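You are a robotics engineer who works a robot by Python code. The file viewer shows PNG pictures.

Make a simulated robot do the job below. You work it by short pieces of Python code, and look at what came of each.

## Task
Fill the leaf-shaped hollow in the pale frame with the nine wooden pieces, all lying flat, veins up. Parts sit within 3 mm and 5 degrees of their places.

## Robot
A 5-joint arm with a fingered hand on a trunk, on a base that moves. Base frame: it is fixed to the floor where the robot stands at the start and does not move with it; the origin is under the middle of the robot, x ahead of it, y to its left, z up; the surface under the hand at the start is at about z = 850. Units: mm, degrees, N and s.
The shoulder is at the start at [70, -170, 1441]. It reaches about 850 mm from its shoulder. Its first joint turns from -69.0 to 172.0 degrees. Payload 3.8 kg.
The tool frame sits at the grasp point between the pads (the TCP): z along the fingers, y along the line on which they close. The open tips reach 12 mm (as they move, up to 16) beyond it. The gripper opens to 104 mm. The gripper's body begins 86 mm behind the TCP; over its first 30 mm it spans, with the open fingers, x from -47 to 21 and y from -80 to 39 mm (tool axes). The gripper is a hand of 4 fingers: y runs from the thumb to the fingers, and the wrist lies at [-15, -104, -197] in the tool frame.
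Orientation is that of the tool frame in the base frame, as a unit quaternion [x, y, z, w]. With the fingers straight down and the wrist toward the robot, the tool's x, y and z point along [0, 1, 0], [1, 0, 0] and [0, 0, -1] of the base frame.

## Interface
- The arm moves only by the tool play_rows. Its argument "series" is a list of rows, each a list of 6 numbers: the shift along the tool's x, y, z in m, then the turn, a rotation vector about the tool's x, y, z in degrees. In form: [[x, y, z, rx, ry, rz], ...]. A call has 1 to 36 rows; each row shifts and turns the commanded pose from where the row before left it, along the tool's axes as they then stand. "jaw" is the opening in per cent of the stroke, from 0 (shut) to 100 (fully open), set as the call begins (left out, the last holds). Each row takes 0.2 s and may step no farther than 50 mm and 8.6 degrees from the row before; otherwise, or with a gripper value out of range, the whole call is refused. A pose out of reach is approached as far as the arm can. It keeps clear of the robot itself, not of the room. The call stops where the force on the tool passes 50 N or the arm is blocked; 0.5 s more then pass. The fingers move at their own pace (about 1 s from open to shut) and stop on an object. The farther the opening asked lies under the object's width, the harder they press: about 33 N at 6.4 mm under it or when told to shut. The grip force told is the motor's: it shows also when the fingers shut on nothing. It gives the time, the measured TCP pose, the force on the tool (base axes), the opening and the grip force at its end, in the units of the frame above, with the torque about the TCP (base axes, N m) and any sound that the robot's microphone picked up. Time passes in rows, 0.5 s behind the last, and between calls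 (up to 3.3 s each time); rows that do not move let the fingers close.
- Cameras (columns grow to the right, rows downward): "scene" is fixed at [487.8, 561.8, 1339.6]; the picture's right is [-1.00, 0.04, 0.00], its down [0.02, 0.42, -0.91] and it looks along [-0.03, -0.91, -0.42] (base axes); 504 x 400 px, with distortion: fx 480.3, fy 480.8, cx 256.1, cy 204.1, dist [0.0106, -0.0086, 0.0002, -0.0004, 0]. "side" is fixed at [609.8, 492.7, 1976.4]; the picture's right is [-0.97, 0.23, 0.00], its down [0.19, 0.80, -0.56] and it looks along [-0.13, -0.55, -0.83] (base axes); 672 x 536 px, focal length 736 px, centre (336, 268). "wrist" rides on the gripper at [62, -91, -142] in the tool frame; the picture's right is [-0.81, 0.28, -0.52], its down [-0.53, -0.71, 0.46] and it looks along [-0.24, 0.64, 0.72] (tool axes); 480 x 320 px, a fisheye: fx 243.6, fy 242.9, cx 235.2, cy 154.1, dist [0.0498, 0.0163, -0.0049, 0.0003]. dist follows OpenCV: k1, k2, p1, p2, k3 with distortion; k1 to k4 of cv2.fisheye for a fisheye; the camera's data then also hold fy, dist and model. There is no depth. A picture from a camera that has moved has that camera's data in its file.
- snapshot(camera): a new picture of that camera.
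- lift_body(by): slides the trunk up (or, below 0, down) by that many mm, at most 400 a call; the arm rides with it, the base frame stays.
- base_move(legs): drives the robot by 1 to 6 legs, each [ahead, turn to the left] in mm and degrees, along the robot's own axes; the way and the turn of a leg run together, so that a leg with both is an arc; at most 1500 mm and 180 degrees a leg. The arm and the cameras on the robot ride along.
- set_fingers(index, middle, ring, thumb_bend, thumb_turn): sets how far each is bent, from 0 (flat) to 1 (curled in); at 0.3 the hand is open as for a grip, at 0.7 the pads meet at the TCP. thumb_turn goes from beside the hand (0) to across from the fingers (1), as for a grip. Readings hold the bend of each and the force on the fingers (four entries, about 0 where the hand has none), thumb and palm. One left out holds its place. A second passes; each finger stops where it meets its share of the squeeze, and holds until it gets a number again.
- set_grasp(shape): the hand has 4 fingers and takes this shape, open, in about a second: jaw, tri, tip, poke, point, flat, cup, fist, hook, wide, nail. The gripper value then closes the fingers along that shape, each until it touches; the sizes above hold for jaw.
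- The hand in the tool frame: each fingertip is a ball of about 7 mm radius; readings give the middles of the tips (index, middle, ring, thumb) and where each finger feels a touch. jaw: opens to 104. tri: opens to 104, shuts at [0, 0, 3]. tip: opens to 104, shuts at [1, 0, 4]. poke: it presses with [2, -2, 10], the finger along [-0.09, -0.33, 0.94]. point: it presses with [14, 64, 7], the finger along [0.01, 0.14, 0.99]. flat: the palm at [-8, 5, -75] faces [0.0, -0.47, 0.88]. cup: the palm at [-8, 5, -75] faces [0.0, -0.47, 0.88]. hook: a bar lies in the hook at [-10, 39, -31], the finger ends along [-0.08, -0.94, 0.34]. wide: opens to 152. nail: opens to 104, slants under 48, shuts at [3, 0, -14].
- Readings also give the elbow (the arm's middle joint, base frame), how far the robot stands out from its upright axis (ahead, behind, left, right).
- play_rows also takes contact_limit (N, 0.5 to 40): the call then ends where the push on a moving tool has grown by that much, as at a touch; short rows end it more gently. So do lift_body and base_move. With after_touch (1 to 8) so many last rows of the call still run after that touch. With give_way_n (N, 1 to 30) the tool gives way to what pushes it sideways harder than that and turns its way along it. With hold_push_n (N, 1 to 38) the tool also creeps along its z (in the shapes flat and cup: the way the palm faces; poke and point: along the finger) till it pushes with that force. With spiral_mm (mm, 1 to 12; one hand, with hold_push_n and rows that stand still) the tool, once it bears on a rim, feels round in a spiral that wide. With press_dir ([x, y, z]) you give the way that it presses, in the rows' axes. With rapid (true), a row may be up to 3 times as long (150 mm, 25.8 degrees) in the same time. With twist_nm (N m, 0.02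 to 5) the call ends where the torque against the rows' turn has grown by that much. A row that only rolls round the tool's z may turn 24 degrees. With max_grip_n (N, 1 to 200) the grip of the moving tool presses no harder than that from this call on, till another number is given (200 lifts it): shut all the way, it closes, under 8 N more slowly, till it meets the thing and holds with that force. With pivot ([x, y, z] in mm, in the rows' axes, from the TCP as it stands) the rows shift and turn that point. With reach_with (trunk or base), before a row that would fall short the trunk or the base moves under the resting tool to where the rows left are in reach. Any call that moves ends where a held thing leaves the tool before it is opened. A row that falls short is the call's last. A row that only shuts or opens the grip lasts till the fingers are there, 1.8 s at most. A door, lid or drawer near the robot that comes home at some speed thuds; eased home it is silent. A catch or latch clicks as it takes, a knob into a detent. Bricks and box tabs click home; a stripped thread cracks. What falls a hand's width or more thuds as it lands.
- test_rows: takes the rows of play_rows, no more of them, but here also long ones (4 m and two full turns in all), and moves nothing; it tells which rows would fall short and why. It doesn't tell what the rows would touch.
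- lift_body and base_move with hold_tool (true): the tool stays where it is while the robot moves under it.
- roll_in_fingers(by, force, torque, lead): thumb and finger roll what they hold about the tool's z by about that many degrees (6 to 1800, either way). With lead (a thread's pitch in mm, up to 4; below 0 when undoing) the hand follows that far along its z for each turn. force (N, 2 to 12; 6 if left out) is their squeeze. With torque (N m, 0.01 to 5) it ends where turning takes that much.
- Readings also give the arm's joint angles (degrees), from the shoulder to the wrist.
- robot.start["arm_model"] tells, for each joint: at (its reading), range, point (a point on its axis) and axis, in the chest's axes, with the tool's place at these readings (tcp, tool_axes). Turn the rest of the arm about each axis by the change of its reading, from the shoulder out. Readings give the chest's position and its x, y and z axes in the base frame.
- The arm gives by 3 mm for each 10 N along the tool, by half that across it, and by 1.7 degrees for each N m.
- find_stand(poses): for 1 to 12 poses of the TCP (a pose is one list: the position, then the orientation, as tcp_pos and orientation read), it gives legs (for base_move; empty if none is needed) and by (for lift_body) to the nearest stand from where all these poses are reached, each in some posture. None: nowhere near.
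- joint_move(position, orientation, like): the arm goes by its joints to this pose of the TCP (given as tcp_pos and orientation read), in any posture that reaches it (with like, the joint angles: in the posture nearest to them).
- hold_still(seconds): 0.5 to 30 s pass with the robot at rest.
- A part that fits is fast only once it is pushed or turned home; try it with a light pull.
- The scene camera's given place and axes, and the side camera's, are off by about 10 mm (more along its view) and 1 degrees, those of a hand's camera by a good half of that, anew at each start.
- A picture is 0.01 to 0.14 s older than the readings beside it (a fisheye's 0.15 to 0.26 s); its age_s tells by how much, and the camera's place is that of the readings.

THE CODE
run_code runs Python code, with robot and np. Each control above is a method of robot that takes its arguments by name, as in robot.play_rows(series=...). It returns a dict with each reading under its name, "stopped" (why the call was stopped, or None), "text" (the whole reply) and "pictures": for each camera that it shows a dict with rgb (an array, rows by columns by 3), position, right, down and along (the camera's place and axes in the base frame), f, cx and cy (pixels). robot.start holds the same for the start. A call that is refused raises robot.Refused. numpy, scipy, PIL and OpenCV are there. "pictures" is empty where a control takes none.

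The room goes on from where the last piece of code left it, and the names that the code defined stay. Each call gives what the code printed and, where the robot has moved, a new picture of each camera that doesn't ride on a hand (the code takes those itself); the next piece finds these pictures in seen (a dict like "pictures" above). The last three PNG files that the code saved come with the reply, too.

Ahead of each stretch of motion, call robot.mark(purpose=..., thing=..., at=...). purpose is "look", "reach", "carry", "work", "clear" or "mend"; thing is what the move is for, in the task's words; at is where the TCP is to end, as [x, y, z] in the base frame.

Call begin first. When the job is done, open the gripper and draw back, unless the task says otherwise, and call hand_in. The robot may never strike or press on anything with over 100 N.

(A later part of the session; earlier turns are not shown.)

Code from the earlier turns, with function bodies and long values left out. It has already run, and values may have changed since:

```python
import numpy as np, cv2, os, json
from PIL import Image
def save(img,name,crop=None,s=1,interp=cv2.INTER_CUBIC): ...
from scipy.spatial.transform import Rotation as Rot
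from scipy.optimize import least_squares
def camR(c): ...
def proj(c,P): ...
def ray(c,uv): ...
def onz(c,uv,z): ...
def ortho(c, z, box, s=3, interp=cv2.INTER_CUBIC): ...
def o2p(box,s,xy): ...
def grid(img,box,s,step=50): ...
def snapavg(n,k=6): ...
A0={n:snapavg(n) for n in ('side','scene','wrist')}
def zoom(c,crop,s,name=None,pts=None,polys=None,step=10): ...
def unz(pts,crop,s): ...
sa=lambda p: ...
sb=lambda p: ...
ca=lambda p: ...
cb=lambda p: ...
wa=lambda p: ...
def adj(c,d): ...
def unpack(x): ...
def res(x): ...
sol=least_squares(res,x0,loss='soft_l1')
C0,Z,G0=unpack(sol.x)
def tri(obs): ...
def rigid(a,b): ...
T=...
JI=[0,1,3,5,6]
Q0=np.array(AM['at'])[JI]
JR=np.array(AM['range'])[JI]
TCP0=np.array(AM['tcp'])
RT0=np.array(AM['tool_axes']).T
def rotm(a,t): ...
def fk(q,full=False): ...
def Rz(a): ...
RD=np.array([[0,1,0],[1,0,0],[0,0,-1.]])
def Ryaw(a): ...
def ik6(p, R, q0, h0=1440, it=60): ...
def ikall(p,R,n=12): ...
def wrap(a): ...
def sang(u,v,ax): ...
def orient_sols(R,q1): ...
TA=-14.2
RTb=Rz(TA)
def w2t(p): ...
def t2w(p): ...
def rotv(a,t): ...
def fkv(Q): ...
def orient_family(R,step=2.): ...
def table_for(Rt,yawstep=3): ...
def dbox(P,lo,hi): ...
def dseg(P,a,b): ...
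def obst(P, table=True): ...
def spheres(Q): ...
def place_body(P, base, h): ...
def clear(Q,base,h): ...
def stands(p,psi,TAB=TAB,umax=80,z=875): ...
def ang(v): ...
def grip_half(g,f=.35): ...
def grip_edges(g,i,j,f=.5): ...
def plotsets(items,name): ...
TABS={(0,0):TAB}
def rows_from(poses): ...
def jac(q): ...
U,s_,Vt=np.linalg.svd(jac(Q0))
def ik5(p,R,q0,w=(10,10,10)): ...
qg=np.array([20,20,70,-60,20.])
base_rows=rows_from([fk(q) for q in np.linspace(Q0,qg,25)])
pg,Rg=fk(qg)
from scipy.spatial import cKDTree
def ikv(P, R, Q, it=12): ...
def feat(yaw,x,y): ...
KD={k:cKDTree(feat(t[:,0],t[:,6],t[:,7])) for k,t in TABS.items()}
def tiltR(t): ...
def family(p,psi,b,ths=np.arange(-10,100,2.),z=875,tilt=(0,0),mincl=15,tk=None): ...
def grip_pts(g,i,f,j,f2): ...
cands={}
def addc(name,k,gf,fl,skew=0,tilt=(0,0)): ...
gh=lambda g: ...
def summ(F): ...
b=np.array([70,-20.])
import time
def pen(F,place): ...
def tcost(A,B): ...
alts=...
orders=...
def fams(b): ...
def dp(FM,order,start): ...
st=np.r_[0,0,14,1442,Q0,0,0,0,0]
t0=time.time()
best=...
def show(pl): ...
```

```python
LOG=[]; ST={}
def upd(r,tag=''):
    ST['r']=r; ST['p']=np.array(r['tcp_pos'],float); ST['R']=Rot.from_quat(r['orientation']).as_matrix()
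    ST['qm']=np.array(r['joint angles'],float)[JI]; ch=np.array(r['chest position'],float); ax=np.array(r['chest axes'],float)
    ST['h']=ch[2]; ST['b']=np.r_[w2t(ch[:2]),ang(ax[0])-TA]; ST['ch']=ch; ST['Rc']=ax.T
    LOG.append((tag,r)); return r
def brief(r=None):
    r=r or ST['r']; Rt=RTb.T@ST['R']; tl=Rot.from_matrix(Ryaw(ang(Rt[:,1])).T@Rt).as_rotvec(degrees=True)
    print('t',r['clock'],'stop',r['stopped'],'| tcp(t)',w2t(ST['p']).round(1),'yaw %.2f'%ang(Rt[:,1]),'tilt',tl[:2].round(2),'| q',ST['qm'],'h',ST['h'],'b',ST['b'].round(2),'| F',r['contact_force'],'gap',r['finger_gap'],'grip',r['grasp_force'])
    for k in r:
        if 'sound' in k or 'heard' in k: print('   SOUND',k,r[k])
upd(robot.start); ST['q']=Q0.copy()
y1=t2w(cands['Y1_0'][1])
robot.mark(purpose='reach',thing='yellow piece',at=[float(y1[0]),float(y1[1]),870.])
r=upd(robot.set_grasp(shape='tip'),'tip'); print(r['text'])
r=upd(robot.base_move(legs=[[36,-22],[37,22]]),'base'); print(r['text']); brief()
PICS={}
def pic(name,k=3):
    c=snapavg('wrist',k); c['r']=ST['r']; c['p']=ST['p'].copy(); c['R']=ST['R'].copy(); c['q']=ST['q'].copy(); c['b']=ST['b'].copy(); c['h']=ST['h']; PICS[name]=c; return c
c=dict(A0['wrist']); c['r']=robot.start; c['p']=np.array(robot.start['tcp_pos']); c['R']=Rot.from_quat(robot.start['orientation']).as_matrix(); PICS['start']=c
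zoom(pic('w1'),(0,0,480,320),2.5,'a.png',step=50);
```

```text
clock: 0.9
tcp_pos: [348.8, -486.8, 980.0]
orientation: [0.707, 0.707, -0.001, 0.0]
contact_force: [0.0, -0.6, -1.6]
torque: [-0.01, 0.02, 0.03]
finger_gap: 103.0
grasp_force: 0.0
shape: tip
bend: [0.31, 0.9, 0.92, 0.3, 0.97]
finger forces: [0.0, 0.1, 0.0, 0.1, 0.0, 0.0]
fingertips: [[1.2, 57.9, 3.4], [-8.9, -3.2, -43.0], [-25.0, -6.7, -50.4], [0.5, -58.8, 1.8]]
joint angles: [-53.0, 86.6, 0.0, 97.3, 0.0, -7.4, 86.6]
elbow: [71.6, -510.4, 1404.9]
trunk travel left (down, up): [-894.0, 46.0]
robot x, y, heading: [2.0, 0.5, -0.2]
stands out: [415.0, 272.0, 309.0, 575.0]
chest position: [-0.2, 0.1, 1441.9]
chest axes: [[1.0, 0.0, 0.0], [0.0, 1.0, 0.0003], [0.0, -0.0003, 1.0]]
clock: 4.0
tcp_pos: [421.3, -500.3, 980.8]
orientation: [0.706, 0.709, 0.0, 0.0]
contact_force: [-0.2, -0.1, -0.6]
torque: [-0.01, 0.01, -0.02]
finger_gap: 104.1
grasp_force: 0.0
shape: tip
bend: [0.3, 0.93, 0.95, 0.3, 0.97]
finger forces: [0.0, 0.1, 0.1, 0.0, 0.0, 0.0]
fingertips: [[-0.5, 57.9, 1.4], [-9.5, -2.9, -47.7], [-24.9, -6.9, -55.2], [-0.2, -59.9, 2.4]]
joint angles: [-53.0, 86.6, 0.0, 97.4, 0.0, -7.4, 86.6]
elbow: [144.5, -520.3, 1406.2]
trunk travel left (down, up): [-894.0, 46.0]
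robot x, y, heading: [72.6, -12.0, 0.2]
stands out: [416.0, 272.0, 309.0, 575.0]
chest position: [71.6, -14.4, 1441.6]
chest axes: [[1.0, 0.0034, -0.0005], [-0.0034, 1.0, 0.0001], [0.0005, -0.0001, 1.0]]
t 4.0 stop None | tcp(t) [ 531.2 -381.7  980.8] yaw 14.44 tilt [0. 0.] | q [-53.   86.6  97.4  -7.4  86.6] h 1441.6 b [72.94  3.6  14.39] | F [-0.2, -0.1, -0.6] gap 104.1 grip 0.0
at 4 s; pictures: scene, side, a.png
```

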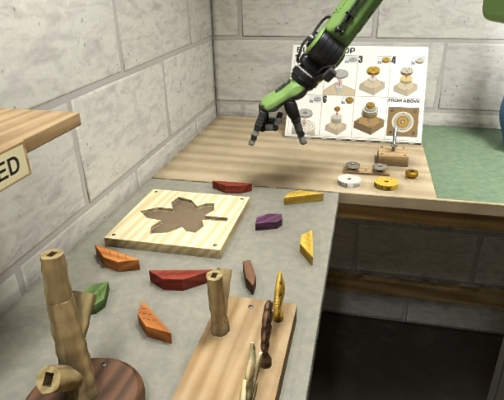

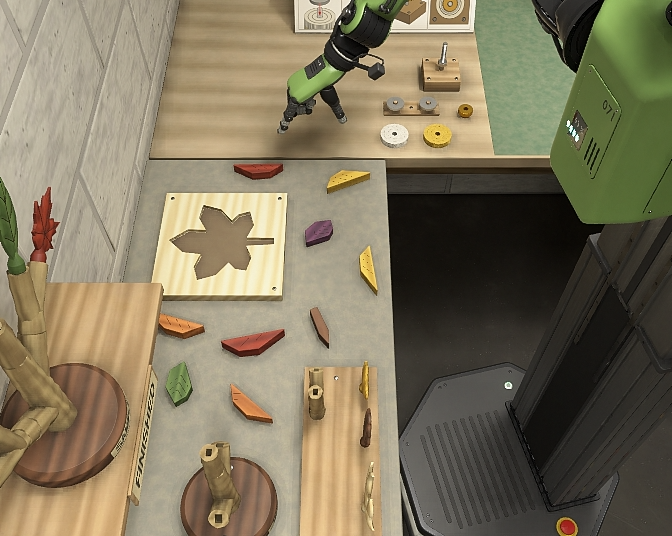

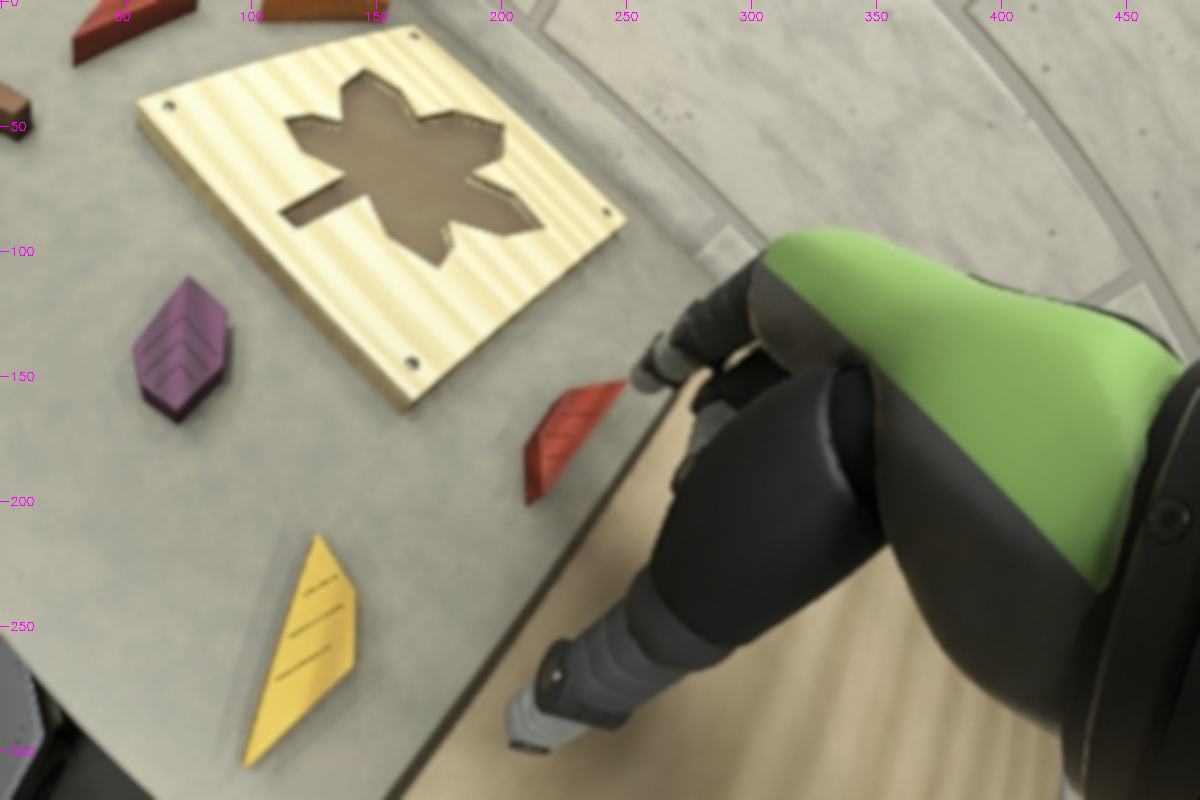

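```python
def solve(p,R,b=None,q0=None):
    # table-frame xy and orientation -> joints and the height of the TCP under the chest
    b=ST['b'] if b is None else b; q0=ST['q'] if q0 is None else q0
    Rb=Rz(b[2]); pl=Rb.T@np.r_[np.array(p[:2])-b[:2],0]
    Q,e,pz,sens,hs=ikv(pl[None,:2],(Rb.T@R)[None],np.array(q0,float)[None],it=25)
    assert e[0]<.05,('ik',e,Q); return Q[0],pz[0]
def tpose(q,b=None,h=None):
    b=ST['b'] if b is None else b; h=ST['h'] if h is None else h
    p,R=fk(q); Rb=Rz(b[2]); return Rb@p+[b[0],b[1],h],Rb@R
def pathinfo(Q,B,H):
    Q=np.atleast_2d(Q); n=len(Q); B=np.broadcast_to(B,(n,3)); H=np.broadcast_to(H,(n,)).astype(float)
    p,R,_,_=fkv(Q); W=place_body(p[:,None],B,H)[:,0]; return clear(Q,B,H),W,np.degrees(np.arccos(-R[:,2,2].clip(-1,1)))
def jpath(way,vmax=38.,rmax=7.):
    # smooth joint path through way points, eased at both ends
    way=np.array(way,float)
    if len(way)>2:
        from scipy.special import comb
        t=np.linspace(0,1,200)[:,None]; n=len(way)-1; D=sum(comb(n,i)*t**i*(1-t)**(n-i)*way[i] for i in range(n+1))
    else: D=np.linspace(way[0],way[1],200)
    p,R,_,_=fkv(D); dp_=np.linalg.norm(np.diff(p,axis=0),axis=1)/vmax; dr=Rot.from_matrix(R[:-1].transpose(0,2,1)@R[1:]).magnitude()*180/np.pi/rmax
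    s=np.r_[0,np.cumsum(np.maximum.reduce([dp_,dr,np.abs(np.diff(D,axis=0)).max(1)/9,np.full(199,1e-6)]))]
    n=int(np.ceil(s[-1]))+2 if s[-1]>1 else (2 if s[-1]>.2 else 1)
    w=np.minimum(1,np.minimum(np.arange(1,n+1),np.arange(n,0,-1))/3.); w=np.r_[0,np.cumsum(w)]; w*=s[-1]/w[-1]
    return np.array([np.interp(w,s,D[:,j]) for j in range(5)]).T
def arm(way,jaw=None,dry=False,vmax=38.,rmax=7.,**kw):
    Q=jpath([ST['q']]+list(way),vmax,rmax); cl,W,tl=pathinfo(Q,ST['b'],ST['h'])
    rows=rows_from([fk(q) for q in Q])
    print(f'arm: {len(rows)} rows, clearance {cl.min():.0f}, tcp z {W[:,2].min():.0f}..{W[:,2].max():.0f}, tilt max {tl.max():.0f}, end',W[-1].round(1))
    assert len(rows)<=36
    t=robot.test_rows(series=rows)['text']
    if not t.startswith('every row'): print(t); raise RuntimeError('rows fall short')
    if dry: return Q,W,cl
    assert cl.min()>3
    if jaw is not None: kw['jaw']=jaw
    r=upd(robot.play_rows(series=rows,**kw),'arm'); ST['q']=Q[-1] if r['stopped'] is None else ST['qm'].copy(); brief(); print('   q err',(ST['qm']-Q[-1]).round(2)); return r
def lift(by,**kw):
    r=upd(robot.lift_body(by=float(by),**kw),'lift'); brief(); return r
def mark(purpose,thing,p): robot.mark(purpose=purpose,thing=thing,at=[float(x) for x in t2w(np.array(p,float))])
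k,p,a,p2,a2,_=cands['Y1_0']
F=family(p,a,ST['b'][:2],ths=[ST['b'][2]]); print(F)
q,pz=solve(p,Ryaw(a),q0=F[0,4:9]); print(q,pz+ST['h'])
Q,W,cl=arm([q],dry=True); print(W.round(0))
```

```text
[[  72.94    3.6    14.39 1378.2   -23.94   40.81  111.35  -86.1    96.86   48.     28.9     0.33    1.23]]
[-23.94  40.81 111.35 -86.1   96.86] 938.4030578571058
arm: 14 rows, clearance 111, tcp z 938..981, tilt max 8, end [ 474.6 -349.2  938.4]
[[ 531. -381.  981.]
 [ 532. -384.  981.]
 [ 535. -390.  979.]
 [ 537. -397.  977.]
 [ 537. -403.  975.]
 [ 536. -408.  972.]
 [ 533. -411.  968.]
 [ 528. -412.  964.]
 [ 522. -410.  960.]
 [ 514. -405.  955.]
 [ 506. -396.  950.]
 [ 496. -385.  946.]
 [ 486. -369.  941.]
 [ 478. -356.  939.]
 [ 475. -349.  938.]]
at 4 s; pictures: scene, side
```

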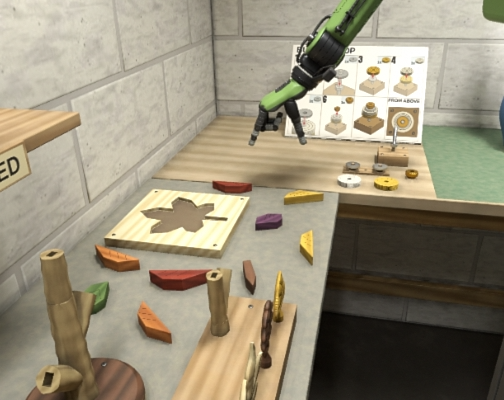

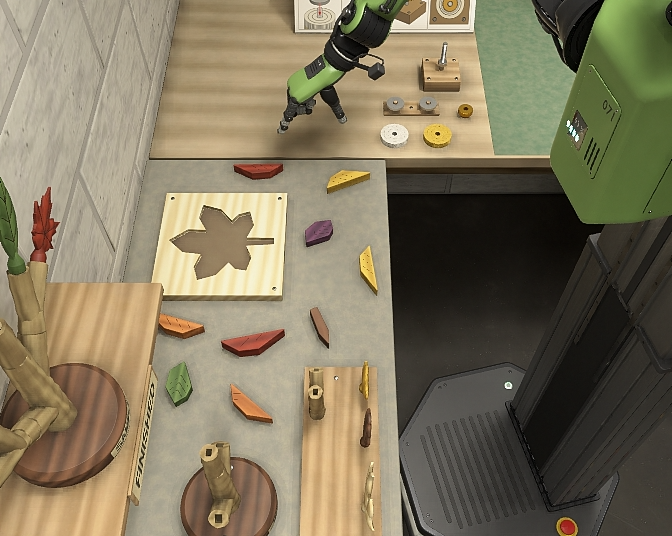

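```python
r=arm([q],jaw=46); print(r['fingertips'],r['bend'])
zoom(pic('y1h'),(0,0,480,320),2.5,'a.png',step=50);
```

```text
arm: 14 rows, clearance 111, tcp z 938..981, tilt max 8, end [ 474.6 -349.2  938.4]
t 7.2 stop None | tcp(t) [ 475.2 -348.7  938.9] yaw -65.02 tilt [ 0.02 -0.23] | q [-23.6  40.7 111.4 -86.6  96.5] h 1441.6 b [72.44  3.58 14.39] | F [-0.1, 0.3, -0.2] gap 45.9 grip 0.0
   q err [ 0.34 -0.11  0.05 -0.5  -0.36]
[[0.9, 31.7, 4.4], [-9.5, -2.9, -47.7], [-24.9, -6.9, -55.2], [0.3, -32.2, 3.1]] [0.51, 0.93, 0.95, 0.54, 1.0]
at 7 s; pictures: scene, side, a.png
```

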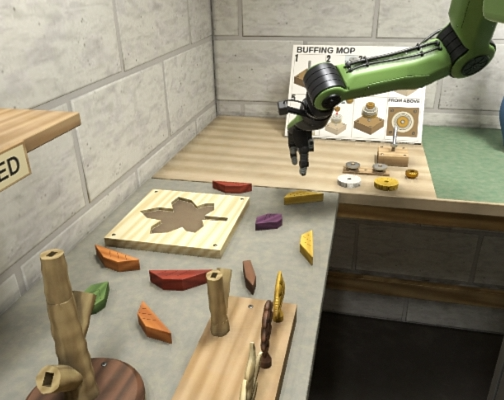

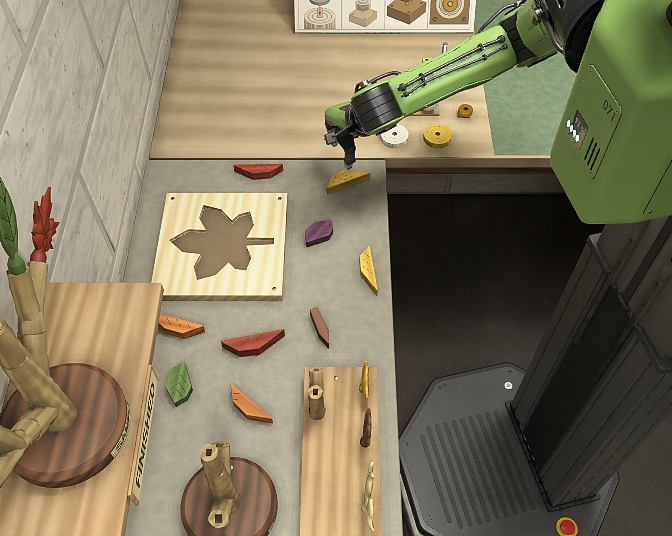

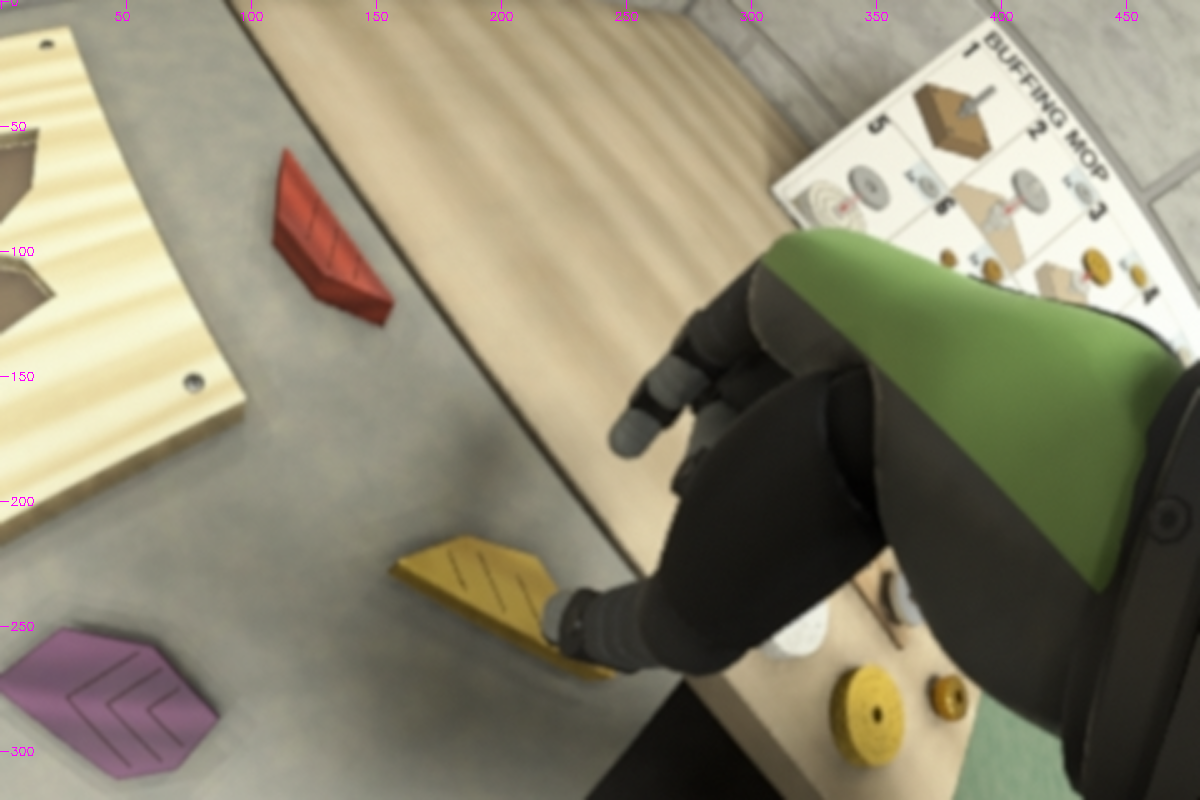

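```python
for n,c in PICS.items():
    print(n,c['R'].T@(c['position']-c['p']),(camR(c)@c['R']).round(4).tolist())
src=r'''
import numpy as np, cv2, copy
from scipy.ndimage import map_coordinates
from scipy.sparse import lil_matrix
from matplotlib.path import Path as _MP
'''
try:
    import matplotlib; print('mpl')
except Exception as e: print(e)
from scipy.ndimage import map_coordinates, gaussian_filter1d
import copy
def totab(c):
    c=dict(c)
    for k in('position','right','down','along'): c[k]=w2t(c[k])
    return c
def R2(a): a=np.radians(a); return np.array([[np.cos(a),-np.sin(a)],[np.sin(a),np.cos(a)]])
def area(g): return .5*np.sum(g[:,0]*np.roll(g[:,1],-1)-g[:,1]*np.roll(g[:,0],-1))
def centroid(g):
    n=np.roll(g,-1,0); cr=g[:,0]*n[:,1]-g[:,1]*n[:,0]; return ((g+n)*cr[:,None]).sum(0)/(3*cr.sum())
def inpoly(P,g):
    x,y=P[...,0:1],P[...,1:2]; a=g;b=np.roll(g,-1,0)
    cond=((a[:,1]>y)!=(b[:,1]>y))&(x<(b[:,0]-a[:,0])*(y-a[:,1])/np.where(b[:,1]==a[:,1],1e-9,b[:,1]-a[:,1])+a[:,0])
    return cond.sum(-1)%2==1
# ---- parameters (table frame) ----
PAR={}; PRI={}
def setp(k,v,sig=None,mean=None):
    PAR[k]=np.array(v,float).ravel().copy()
    if sig is not None: PRI[k]=(PAR[k].copy() if mean is None else np.array(mean,float).ravel(),np.broadcast_to(np.array(sig,float),PAR[k].shape).copy())
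KEYS=['Y1','O2','R2','O1','Y2','R1','G','P','S']
setp('zt',[852.],5); setp('Hf',[19.5],3); setp('Hp',[19.2],3); setp('D',[7.],3)
setp('leaf',w2t(G0['leaf']),10); setp('frame',w2t(G0['fr'][:4]),10)
for k in KEYS:
    g=w2t(G0[k]); cc=centroid(g); d=ang(g[3]-g[0]) if k!='S' else ang((g[2]+g[3])/2-g[0])
    setp('sh_'+k,(g-cc)@R2(d),2.); setp('po_'+k+'0',[cc[0],cc[1],d,0,0,0],[15,15,10,1e-3,1e-3,1e-3])
setp('c_side',sol.x[0:6],[7,7,10,.6,.6,.6],np.zeros(6)); setp('c_scene',sol.x[6:12],[7,7,10,.6,.6,.6],np.zeros(6)); setp('c_wrist',sol.x[12:18],[3.5,3.5,5,.4,.4,.4],np.zeros(6))
setp('bias',[0,0,0],.3)
WHERE={k:k+'0' for k in KEYS}
IM={}
def addim(name,c,kind,where=None,hand=None):
    IM[name]=dict(c=totab(c),kind=kind,where=dict(where or WHERE),f=c['rgb'].astype(np.float32),obs=None,hand=hand)
    if kind=='wrist':
        IM[name]['p']=w2t(c['p']); IM[name]['R']=RTb.T@c['R']; IM[name]['tips']=np.array(c['r']['fingertips'])
        setp('e_'+name,np.zeros(6),[.8,.8,.8,.12,.12,.12])
def cam(name,P=None):
    P=P or PAR; I=IM[name]; c=I['c']
    if I['kind']=='wrist':
        e=P['e_'+name]; Re=Rot.from_rotvec(np.radians(e[3:])).as_matrix(); c=dict(c)
        c['position']=I['p']+Re@(c['position']-I['p'])+e[:3]
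        for k in('right','down','along'): c[k]=Re@c[k]
    return adj(c,P['c_'+I['kind']])
def piece3(k,w,P=None):
    # top and bottom corners; pose = x,y,heading,lift of the underside over the table,roll,pitch
    P=P or PAR; g=P['sh_'+k].reshape(-1,2); po=P['po_'+w]; H=P['Hp'][0]
    R=Rot.from_euler('ZXY',[po[2],po[4],po[5]],degrees=True).as_matrix(); z0=P['zt'][0]+po[3]
    if w.endswith('s'): z0+=P['Hf'][0]-P['D'][0]
    o=np.array([po[0],po[1],z0+H]); g3=np.c_[g,np.zeros(len(g))]
    return g3@R.T+o,(g3-[0,0,H])@R.T+o
def verts(obj,I,P):
    if obj in('leaf','frame'):
        g=P[obj].reshape(-1,2); zf=P['zt'][0]+P['Hf'][0]; zb=P['zt'][0] if obj=='frame' else zf-P['D'][0]
        return np.vstack([np.c_[g,np.full(len(g),zf)],np.c_[g,np.full(len(g),zb)]])
    return np.vstack(piece3(obj,I['where'][obj],P))
def occluded(Pt,C,I,skip=None):
    d=C-Pt; d/=np.linalg.norm(d,axis=1)[:,None]; ts=np.r_[.8,np.arange(1.6,30,1.5),np.arange(30,130,3.)]; X=Pt[:,None]+d[:,None]*ts[None,:,None]; occ=np.zeros(len(Pt),bool)
    for k,w in I['where'].items():
        if w is None or k==skip: continue
        t,b=piece3(k,w); m=(X[...,2]<t[:,2].mean()-.1)&(X[...,2]>b[:,2].mean())&(np.linalg.norm(X[...,:2]-t[:,:2].mean(0),axis=-1)<70)
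        if m.any(): mm=np.zeros_like(m); mm[m]=inpoly(X[m][:,:2],t[:,:2]); occ|=mm.any(1)
    zf=PAR['zt'][0]+PAR['Hf'][0]; m=X[...,2]<zf-.1
    if m.any(): mm=np.zeros_like(m); mm[m]=inpoly(X[m][:,:2],PAR['frame'].reshape(-1,2))&~inpoly(X[m][:,:2],PAR['leaf'].reshape(-1,2)); occ|=mm.any(1)
    return occ
HANDPOLY=np.array([(480,140),(440,120),(385,105),(345,87),(315,88),(300,101),(292,135),(268,160),(262,200),(255,228),(258,270),(275,274),(300,262),(352,222),(365,262),(420,298),(428,322),(485,322)],float)
def handmask(name):
    I=IM[name]; m=np.zeros(I['f'].shape[:2],np.uint8)
    if I['kind']=='wrist':
        cv2.fillPoly(m,[HANDPOLY.astype(np.int32)],1); c=adj(I['c'],PAR['c_wrist']); tp=I['tips']
        w=lambda x:proj(c,I['p']+I['R']@np.array(x,float))[0].round().astype(int).tolist()
        ix=tp[0]; th=tp[3]; mid=[2,min(ix[1]+14,58),-32]
        cv2.line(m,w(ix),w(mid),1,27); cv2.line(m,w(mid),(305,122),1,32); cv2.fillPoly(m,[np.array([w(mid),(305,122),(300,170),(270,165)])],1)
        cv2.circle(m,w(th),18,1,-1); t2=w([0,min(th[1]-8,-30),-25]); cv2.line(m,w(th),t2,1,38); cv2.line(m,t2,(290,225),1,50)
    if I.get('hand') is not None:
        for pl in I['hand']: cv2.fillPoly(m,[np.array(pl,np.int32)],1)
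    return m
def measure(name,rng_=3.,objs=None):
    I=IM[name]; c=cam(name); C=c['position']; hm=handmask(name); f=I['f']; H,W=hm.shape; out=[]; segs=[]
    for obj in ['leaf','frame']+[k for k,w in I['where'].items() if w]:
        V=verts(obj,I,PAR); n=len(V)//2; sg=np.sign(area(V[:n,:2]))*(-1 if obj=='leaf' else 1)
        front=[]
        for i in range(n):
            e=V[(i+1)%n]-V[i]; nn=sg*np.array([e[1],-e[0],0]); front.append(nn@(C-V[i])>0)
        E=[(i,(i+1)%n,'t' if not front[i] else 'c') for i in range(n)]+[(n+i,n+(i+1)%n,'b') for i in range(n) if front[i]]
        if obj!='leaf': E+=[(i,n+i,'v') for i in range(n) if front[i]!=front[i-1]]
        for a,b,ty in E:
            if ((V[[a,b]]-C)@c['along']).min()<20: continue
            uv=proj(c,V[[a,b]]); Lp=np.linalg.norm(uv[1]-uv[0])
            if Lp<1: continue
            m=max(2,int(Lp/2.)); t=(np.arange(m)+.5)/m; Pt=V[a]+t[:,None]*(V[b]-V[a]); u=proj(c,Pt)
            ok=(u[:,0]>4)&(u[:,0]<W-5)&(u[:,1]>4)&(u[:,1]<H-5)
            if not ok.any(): continue
            t,Pt,u=t[ok],Pt[ok],u[ok]; ok=~occluded(Pt,C,I,skip=obj); t,Pt,u=t[ok],Pt[ok],u[ok]
            if not len(t): continue
            tg=proj(c,Pt+(V[b]-V[a])*1e-3)-u; tg/=np.linalg.norm(tg,axis=1)[:,None]; nr=np.c_[tg[:,1],-tg[:,0]]
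            if ty=='v': inner=proj(c,V.mean(0))[0]-u
            else:
                e=V[b]-V[a]; inner=proj(c,Pt-sg*np.array([e[1],-e[0],0])*1e-3)-u
            nr*=-np.sign((nr*inner).sum(1))[:,None]
            segs.append((obj,a,b,ty,t,u,nr,Lp))
    allu=np.vstack([s[5] for s in segs]); sid=np.concatenate([np.full(len(s[4]),i) for i,s in enumerate(segs)]); kd=cKDTree(allu)
    sep=2.6 if I['kind']!='side' else 2.0
    I['segs']=segs
    for i,(obj,a,b,ty,t,u,nr,Lp) in enumerate(segs):
        if objs is not None and obj not in objs: continue
        if obj=='leaf' and ty=='b': continue
        ok=(hm[u[:,1].round().astype(int),u[:,0].round().astype(int)]==0)&(t*Lp>1.8)&((1-t)*Lp>1.8)
        for j,nb in enumerate(kd.query_ball_point(u,sep)):
            if any(sid[x]!=i for x in nb): ok[j]=False
        t,u,nr=t[ok],u[ok],nr[ok]
        if not len(t): continue
        s=np.arange(-rng_-1.5,rng_+1.51,.25); tg=np.c_[-nr[:,1],nr[:,0]]; prof=0
        for o in(-.7,0,.7):
            X=u[:,None]+nr[:,None]*s[None,:,None]+tg[:,None]*o
            prof=prof+np.stack([map_coordinates(f[...,ch],[X[...,1],X[...,0]],order=1,mode='nearest') for ch in range(3)],-1)/3
        if obj in('leaf','frame'): prof=prof[...,2:3]*1.7
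        g=np.linalg.norm(gaussian_filter1d(prof,2.4,axis=1,order=1,mode='nearest')*4,axis=-1)
        pk=(g[:,1:-1]>=g[:,:-2])&(g[:,1:-1]>g[:,2:])&(np.abs(s[1:-1])<=rng_)
        sc=np.where(pk,g[:,1:-1]*np.exp(-.5*(s[1:-1]/(rng_*.8))**2),0); j=sc.argmax(1)+1; ii=np.arange(len(t))
        g0,g1,g2=g[ii,j-1],g[ii,j],g[ii,j+1]; off=s[j]+.25*.5*(g0-g2)/np.minimum(g0-2*g1+g2,-1e-6)
        ok=(sc.max(1)>0)&(g1>6)
        for x in np.where(ok)[0]: out.append((obj,a,b,t[x],u[x]+nr[x]*off[x],nr[x],min(1,g1[x]/18)*(.5 if ty in 'b' else 1),ty))
    ob={}
    for obj in set(o[0] for o in out):
        L=[o for o in out if o[0]==obj]; ob[obj]=[np.array([o[i] for o in L]) for i in range(1,8)]
    I['obs']=ob
def imres(name,P,only=None):
    I=IM[name]; c=cam(name,P); out={}
    for obj,(a,b,t,m,nr,w,ty) in I['obs'].items():
        if only is not None and obj not in only: continue
        V=verts(obj,I,P); u=proj(c,V[a]+t[:,None]*(V[b]-V[a])); bi=P['bias'][['side','scene','wrist'].index(I['kind'])] if obj in('leaf','frame') else 0
        out[obj]=(((u-m)*nr).sum(1)+bi)*w/.35
    return out
def deps(name,key):
    I=IM[name]; O=list(I['obs'])
    if key in('zt','c_'+I['kind'],'e_'+name): return O
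    if key=='bias': return [o for o in O if o in('leaf','frame')]
    if key in('Hf','D'): return [o for o in O if o in('leaf','frame') or I['where'][o].endswith('s')]
    if key=='Hp': return [o for o in O if o in KEYS]
    if key in('leaf','frame'): return [o for o in O if o==key]
    if key.startswith('sh_'): return [o for o in O if o==key[3:]]
    if key.startswith('po_'): return [o for o in O if o in KEYS and I['where'][o]==key[3:]]
    return []
EXTRA=[]
def fit(names=None,free=None,iters=3,verbose=False):
    names=names or list(IM); free=free or list(PAR); off={}; n=0
    for k in free: off[k]=n; n+=len(PAR[k])
    for it in range(iters):
        A=np.zeros((n,n)); g=np.zeros(n); ss=[]
        for nm in names:
            r0=imres(nm,PAR)
            if not r0: continue
            ro={};m=0
            for o in r0: ro[o]=m; m+=len(r0[o])
            r=np.concatenate(list(r0.values())); cols=[];Jc=[]
            for k in free:
                O=deps(nm,k)
                if not O: continue
                for i in range(len(PAR[k])):
                    if k in PRI and PRI[k][1][i]<2e-3: continue
                    PAR[k][i]+=1e-3; r1=imres(nm,PAR,O); PAR[k][i]-=1e-3; col=np.zeros(m)
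                    for o in O: col[ro[o]:ro[o]+len(r1[o])]=(r1[o]-r0[o])/1e-3
                    cols.append(off[k]+i); Jc.append(col)
            w=1/(1+(r/1.2)**2); ss.append(r)
            if not cols: continue
            J=np.array(Jc).T; A[np.ix_(cols,cols)]+=J.T@(J*w[:,None]); g[cols]+=J.T@(w*r)
        for k in free:
            mu,sg=PRI[k]; i=np.arange(off[k],off[k]+len(mu)); A[i,i]+=1/sg**2; g[i]+=(PAR[k]-mu)/sg**2
        for fn,ks in EXTRA:
            ks=[k for k in ks if k in off]
            if not ks: continue
            r=fn(); cols=[];Jc=[]
            for k in ks:
                for i in range(len(PAR[k])):
                    PAR[k][i]+=1e-3; Jc.append((fn()-r)/1e-3); PAR[k][i]-=1e-3; cols.append(off[k]+i)
            J=np.array(Jc).T; A[np.ix_(cols,cols)]+=J.T@J; g[cols]+=J.T@r
        d=-np.linalg.solve(A,g)
        for k in free: PAR[k]+=d[off[k]:off[k]+len(PAR[k])]
    cov=np.linalg.inv(A); sd=np.sqrt(np.diag(cov)); ss=np.concatenate(ss)
    if verbose: print('n',len(ss),'median |r| px %.3f'%(np.median(np.abs(ss))*.35))
    return {k:sd[off[k]:off[k]+len(PAR[k])] for k in free}
def overlay(name,fn,crop=None,s=2.5,dots=True):
    I=IM[name]; H,W=I['f'].shape[:2]; crop=crop or (0,0,W,H); img=zoom(I['c'],crop,s,step=50); f=lambda p:(((np.asarray(p,float)-crop[:2]+.5)*s-.5)*16).astype(np.int32)
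    for obj,a,b,ty,t,u,nr,Lp in I['segs']:
        for p in f(u): cv2.circle(img,tuple(p.tolist()),10,(0,255,255),-1,cv2.LINE_AA,4)
    if dots:
        for obj,o in I['obs'].items():
            for p in f(o[3]): cv2.circle(img,tuple(p.tolist()),10,(255,0,255),-1,cv2.LINE_AA,4)
    cs,_=cv2.findContours(handmask(name),cv2.RETR_LIST,cv2.CHAIN_APPROX_SIMPLE)
    cv2.polylines(img,[f(c_[:,0]) for c_ in cs],True,(255,120,0),1,cv2.LINE_AA,4)
    Image.fromarray(img).save(fn)
addim('side0',A0['side'],'side',hand=[[(0,280),(164,280),(163,300),(158,335),(150,400),(0,400)]])
addim('scene0',A0['scene'],'scene',hand=[[(204,266),(234,266),(230,300),(204,300)],[(60,288),(97,291),(90,320),(60,320)]])
for n in('start','w1','y1h'): addim(n,PICS[n],'wrist')
for n in IM: measure(n,4.)
overlay('y1h','a.png'); overlay('w1','b.png')
```

```text
start [  62.4   -89.9  -143.96] [[-0.8112, 0.274, -0.5167], [-0.532, -0.7127, 0.4573], [-0.243, 0.6458, 0.7239]]
w1 [  63.98  -89.23 -143.  ] [[-0.8104, 0.275, -0.5173], [-0.5326, -0.7137, 0.4549], [-0.2441, 0.6442, 0.7249]]
y1h [  63.3   -90.6  -141.72] [[-0.8097, 0.2766, -0.5176], [-0.5342, -0.7124, 0.4551], [-0.2428, 0.645, 0.7246]]
No module named 'matplotlib'
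at 7 s; pictures: a.png, b.png
```

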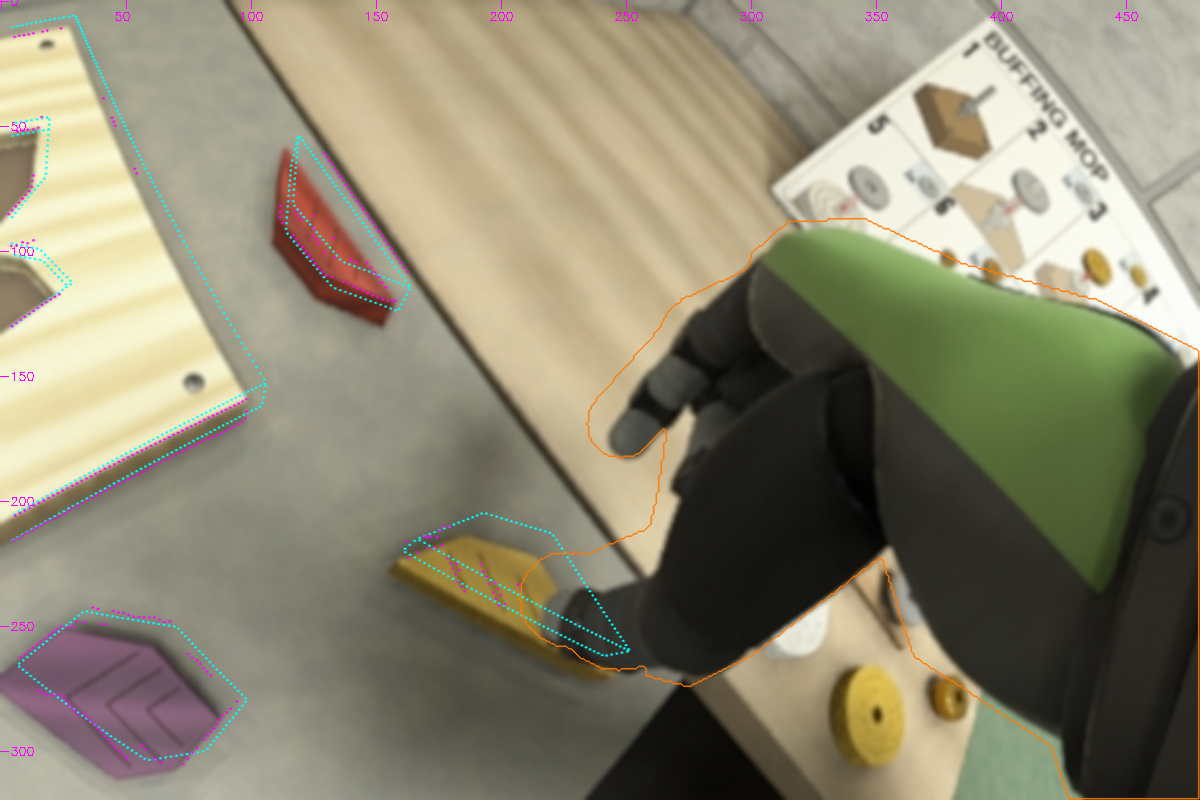

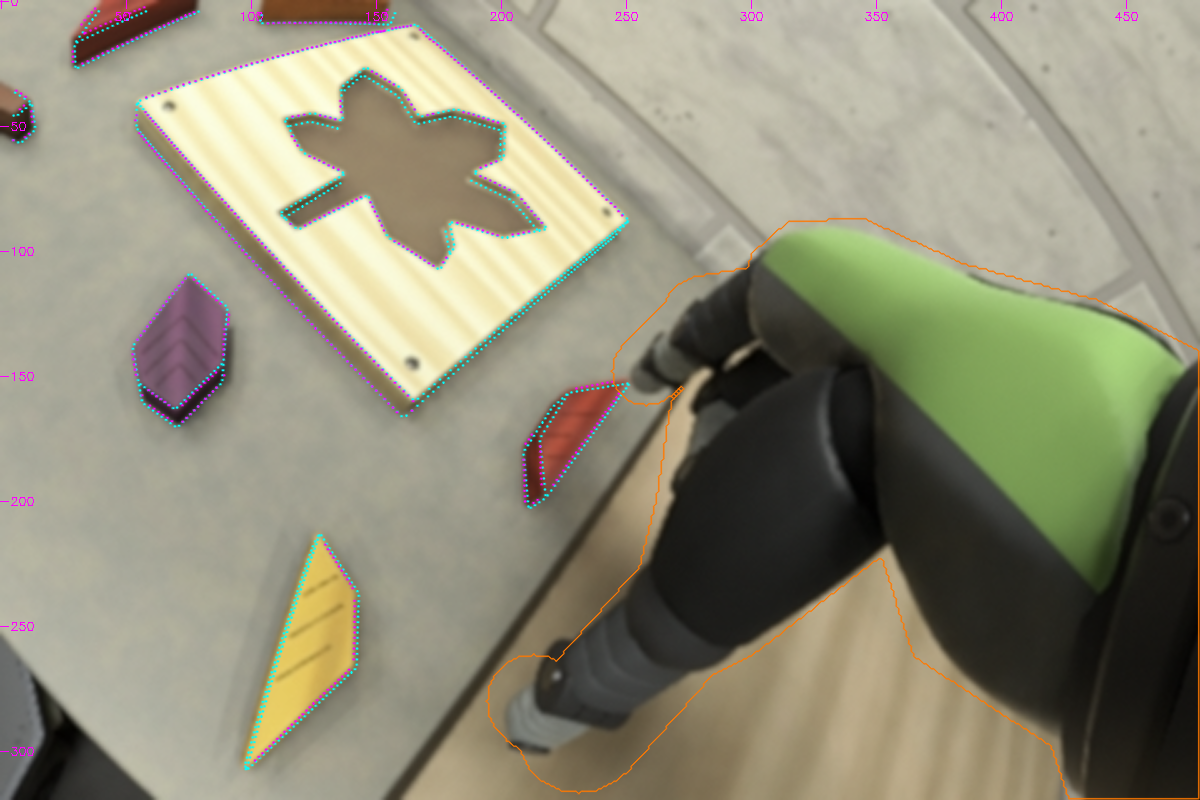

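```python
CAMT=np.array([62.3,-90.6,-142.3]); CAMR=np.mean([camR(c)@c['R'] for c in PICS.values()],0); U,_,Vt=np.linalg.svd(CAMR); CAMR=U@Vt
def addim(name,c,kind,where=None,hand=None):
    IM[name]=I=dict(c=totab(c),kind=kind,where=dict(where or WHERE),f=c['rgb'].astype(np.float32),obs=None,hand=hand)
    if kind=='wrist':
        R1=c['R']; R2_=camR(c).T@CAMR; R=Rot.from_matrix([R1,R2_]).mean().as_matrix(); p=(c['p']+c['position']-R@CAMT)/2
        I['p']=w2t(p); I['R']=RTb.T@R; I['tips']=np.array(c['r']['fingertips']); I['c']['position']=I['p']+I['R']@CAMT
        I['c']['right'],I['c']['down'],I['c']['along']=CAMR@I['R'].T
        setp('e_'+name,np.zeros(6),[.6,.6,.6,.1,.1,.1])
for n in('start','w1','y1h'): addim(n,PICS[n],'wrist')
def seedpts(name,pts,s=2.5,crop=(0,0)):
    I=IM[name]; ob={}
    for obj,i,uv in pts:
        m=unz(uv,crop,s)
        for nr in((1,0),(0,1)): ob.setdefault(obj,[]).append((i,i,0.,m,np.array(nr,float),.3,'p'))
    I['obs']={o:[np.array([x[i] for x in L]) for i in range(7)] for o,L in ob.items()}
    if 'segs' not in I: I['segs']=[]
for n in('start','w1'): measure(n,3.)
seedpts('y1h',[('Y1',3,(391,568)),('Y1',2,(464,536)),('Y1',1,(541,558)),('P',1,(63,630)),('P',2,(152,646)),('P',3,(219,716)),('P',4,(178,768)),('P',5,(118,779)),('R1',0,(286,149)),('R1',3,(393,302)),('frame',1,(246,399)),('frame',0,(69,27)),('leaf',8,(56,295))])
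t0=time.time(); sd=fit(iters=8,verbose=True); print(time.time()-t0)
for rg in(3,2,1.5):
    for n in IM: measure(n,rg)
    sd=fit(iters=3,verbose=True)
for k in PAR:
    if k[:2] not in('sh','le','fr'): print(k,PAR[k],sd[k])
overlay('y1h','a.png'); overlay('side0','b.png',(140,150,400,430),4); overlay('w1','c.png',(0,0,280,320),3.5)
```

```text
n 2654 median |r| px 0.110
2.8304171562194824
n 3159 median |r| px 0.113
n 3142 median |r| px 0.105
n 3116 median |r| px 0.104
zt [855.26] [2.88]
Hf [18.8] [0.11]
Hp [20.2] [0.13]
D [7.] [3.]
po_Y10 [ 469.54 -344.63   25.52    0.      0.      0.  ] [1.16 1.16 1.47 0.   0.   0.  ]
po_O20 [626.15 139.15 -40.47   0.     0.     0.  ] [1.87 2.09 1.57 0.   0.   0.  ]
po_R20 [627.24  23.59  12.36   0.     0.     0.  ] [1.64 1.76 1.35 0.   0.   0.  ]
po_O10 [763.87 -11.27 162.5    0.     0.     0.  ] [1.79 1.82 1.36 0.   0.   0.  ]
po_Y20 [ 427.13 -131.91  -83.2     0.      0.      0.  ] [1.34 1.41 1.43 0.   0.   0.  ]
po_R10 [ 641.32 -368.33 -178.57    0.      0.      0.  ] [1.25 1.22 1.46 0.   0.   0.  ]
po_G0 [741.06 100.8   85.8    0.     0.     0.  ] [1.84 2.04 1.96 0.   0.   0.  ]
po_P0 [ 517.37 -215.57 -131.56    0.      0.      0.  ] [1.05 1.07 1.69 0.   0.   0.  ]
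po_S0 [511.79 -10.2  -68.08   0.     0.     0.  ] [1.44 1.61 1.71 0.   0.   0.  ]
c_side [-13.41   4.54   5.37  -0.2   -0.34  -0.24] [3.37 2.49 5.23 0.07 0.12 0.15]
c_scene [-7.67  2.52 11.68  0.75  0.79 -0.17] [3.13 2.66 3.94 0.04 0.16 0.08]
c_wrist [-1.02 -6.25  4.54 -0.43  0.54  0.68] [1.54 1.41 2.11 0.11 0.11 0.14]
bias [0.14 0.24 0.25] [0.05 0.04 0.05]
e_start [ 0.26  0.1   0.25 -0.16  0.08 -0.32] [0.46 0.45 0.39 0.07 0.07 0.06]
e_w1 [-0.8   0.1  -0.41 -0.17  0.06 -0.37] [0.43 0.43 0.38 0.07 0.07 0.06]
e_y1h [ 0.08 -0.67  0.18 -0.05 -0.34  0.74] [0.58 0.58 0.39 0.08 0.07 0.06]
at 7 s; pictures: a.png, b.png, c.png
```

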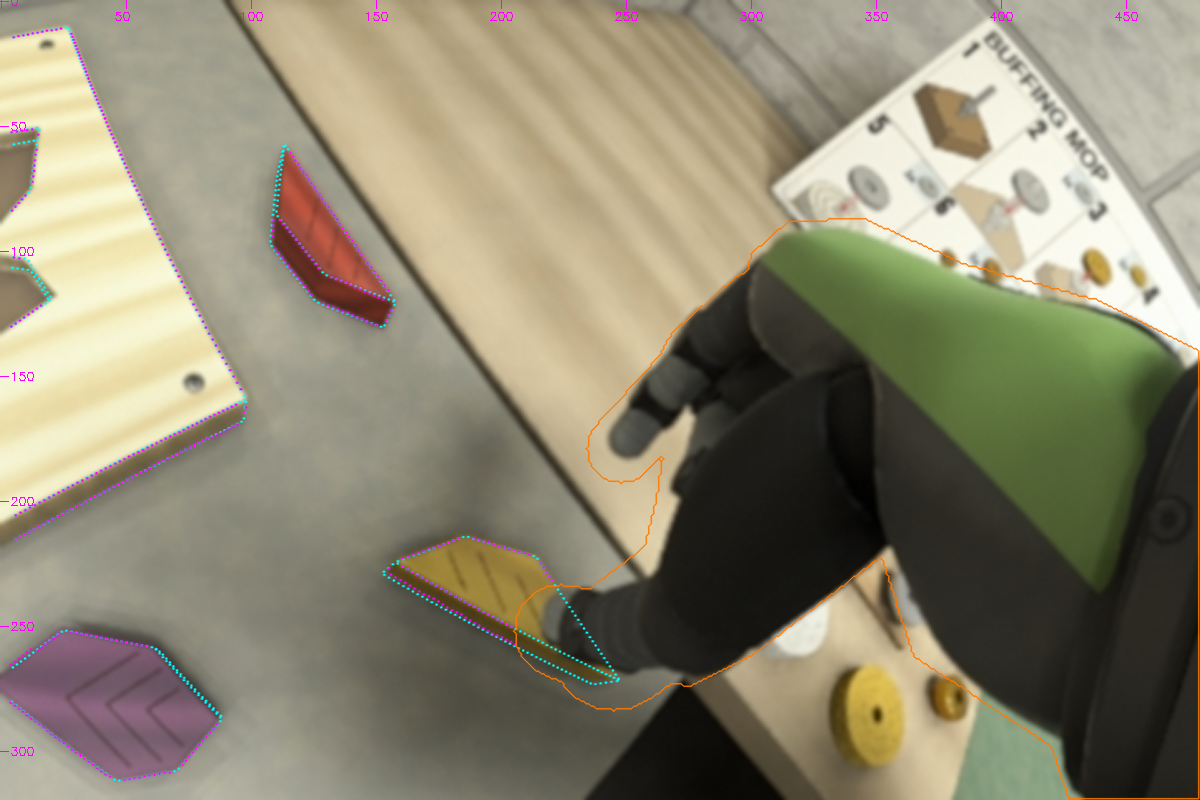

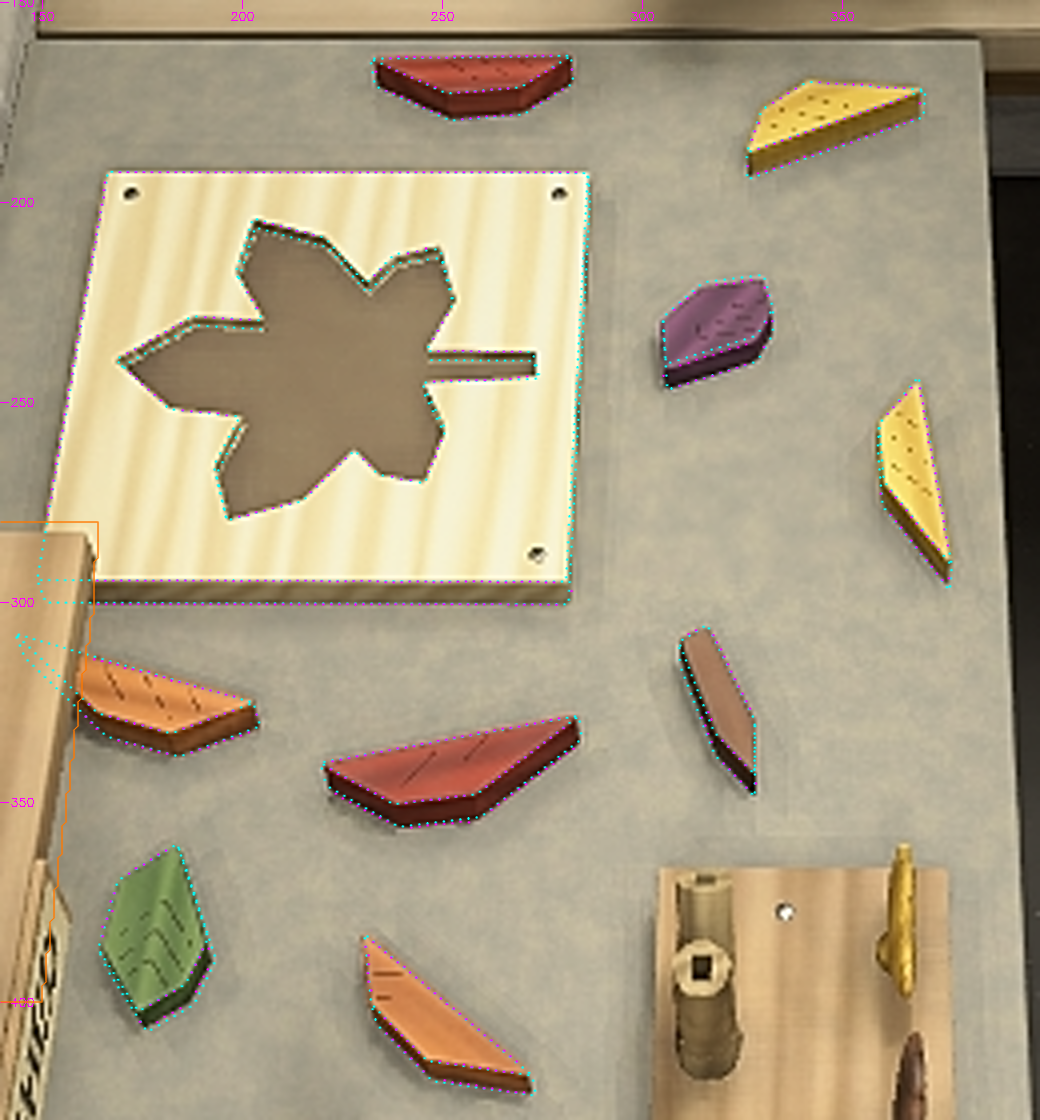

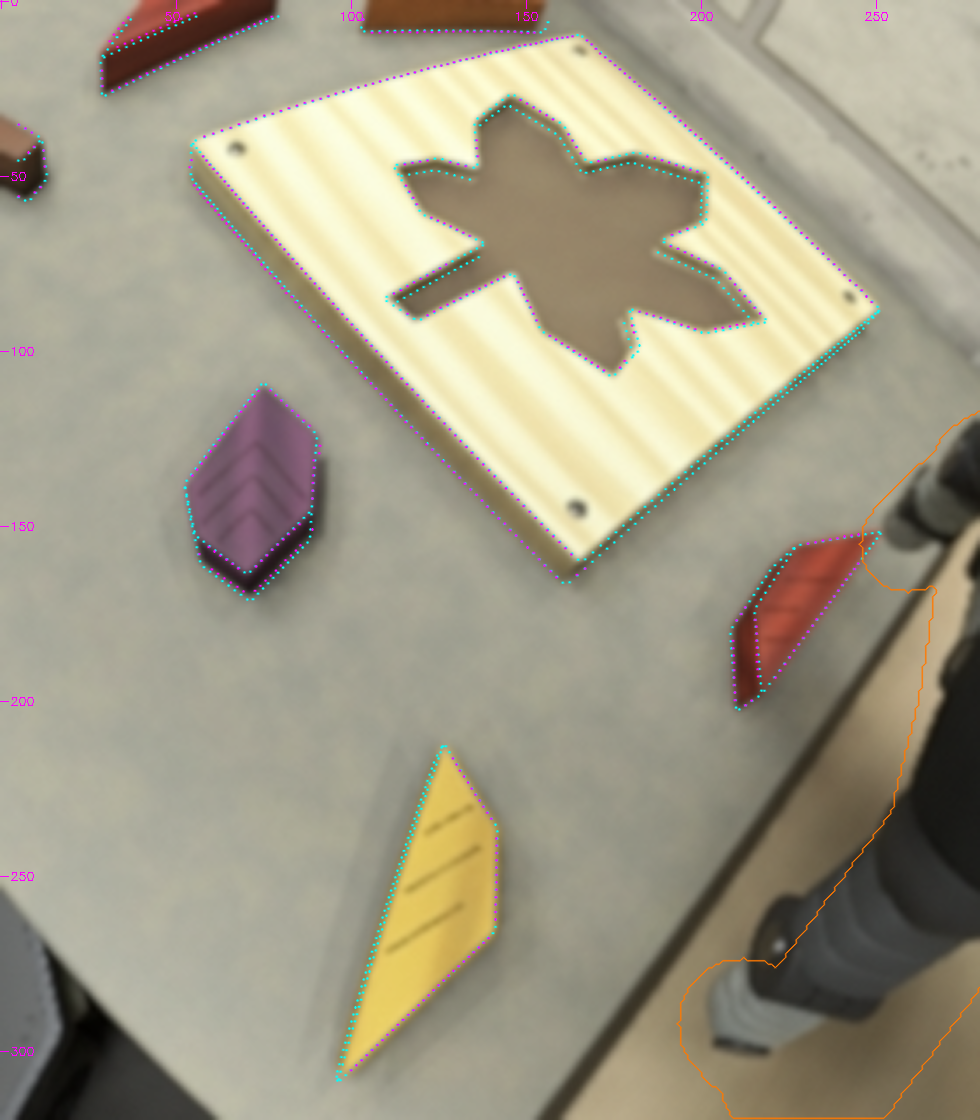

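```python
for n in('start','w1','y1h'): PRI['e_'+n]=(np.zeros(6),np.array([2,2,2,.4,.4,.4]))
sd=fit(iters=4,verbose=True)
for k in PAR:
    if k[:2] in('c_','e_','zt','Hf','Hp','bi'): print(k,PAR[k],sd[k])
def ball(c,P,r=7):
    d=P-c['position']; d/=np.linalg.norm(d); u=np.cross(d,[0,0,1.]); u/=np.linalg.norm(u); v=np.cross(d,u); t=np.linspace(0,2*np.pi,24,endpoint=False)[:,None]
    return proj(c,P+r*(np.cos(t)*u+np.sin(t)*v))
def tipview(name,crop=(190,130,290,310),s=6):
    I=IM[name]; c=adj(I['c'],PAR['c_wrist'])
    return zoom(I['c'],crop,s,polys=[ball(c,I['p']+I['R']@I['tips'][i]) for i in(0,3)])
Image.fromarray(np.hstack([tipview('w1'),tipview('y1h')])).save('a.png')
fx={n:snapavg(n,2) for n in('side','scene')}; I=IM['y1h']; ims=[]
for n,cr in(('side',(320,120,380,200)),('scene',(272,130,332,210))):
    c=adj(totab(fx[n]),PAR['c_'+n]); ims.append(zoom(c,cr,10,polys=[ball(c,I['p']+I['R']@I['tips'][i]) for i in(0,3)]))
Image.fromarray(np.hstack(ims)).save('b.png')
```

```text
n 3116 median |r| px 0.105
zt [854.39] [2.99]
Hf [18.9] [0.12]
Hp [20.19] [0.14]
c_side [-8.94 -0.54  2.97 -0.02 -0.23 -0.33] [3.55 2.62 5.74 0.07 0.13 0.17]
c_scene [-4.96  1.83 10.69  0.79  0.81 -0.26] [3.39 2.72 4.32 0.04 0.18 0.1 ]
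c_wrist [-0.82 -3.79  3.61 -0.34  0.32  0.47] [1.95 1.9  2.47 0.22 0.21 0.23]
bias [0.13 0.23 0.22] [0.06 0.04 0.05]
e_start [-1.04  0.89  0.61 -0.31  0.12 -0.21] [1.32 1.3  1.15 0.2  0.2  0.21]
e_w1 [-1.84  0.72 -0.13 -0.31  0.07 -0.24] [1.25 1.24 1.15 0.2  0.2  0.21]
e_y1h [ 0.21 -3.89 -0.47  0.02 -0.55  1.02] [1.57 1.59 1.15 0.22 0.21 0.21]
at 7 s; pictures: a.png, b.png
```

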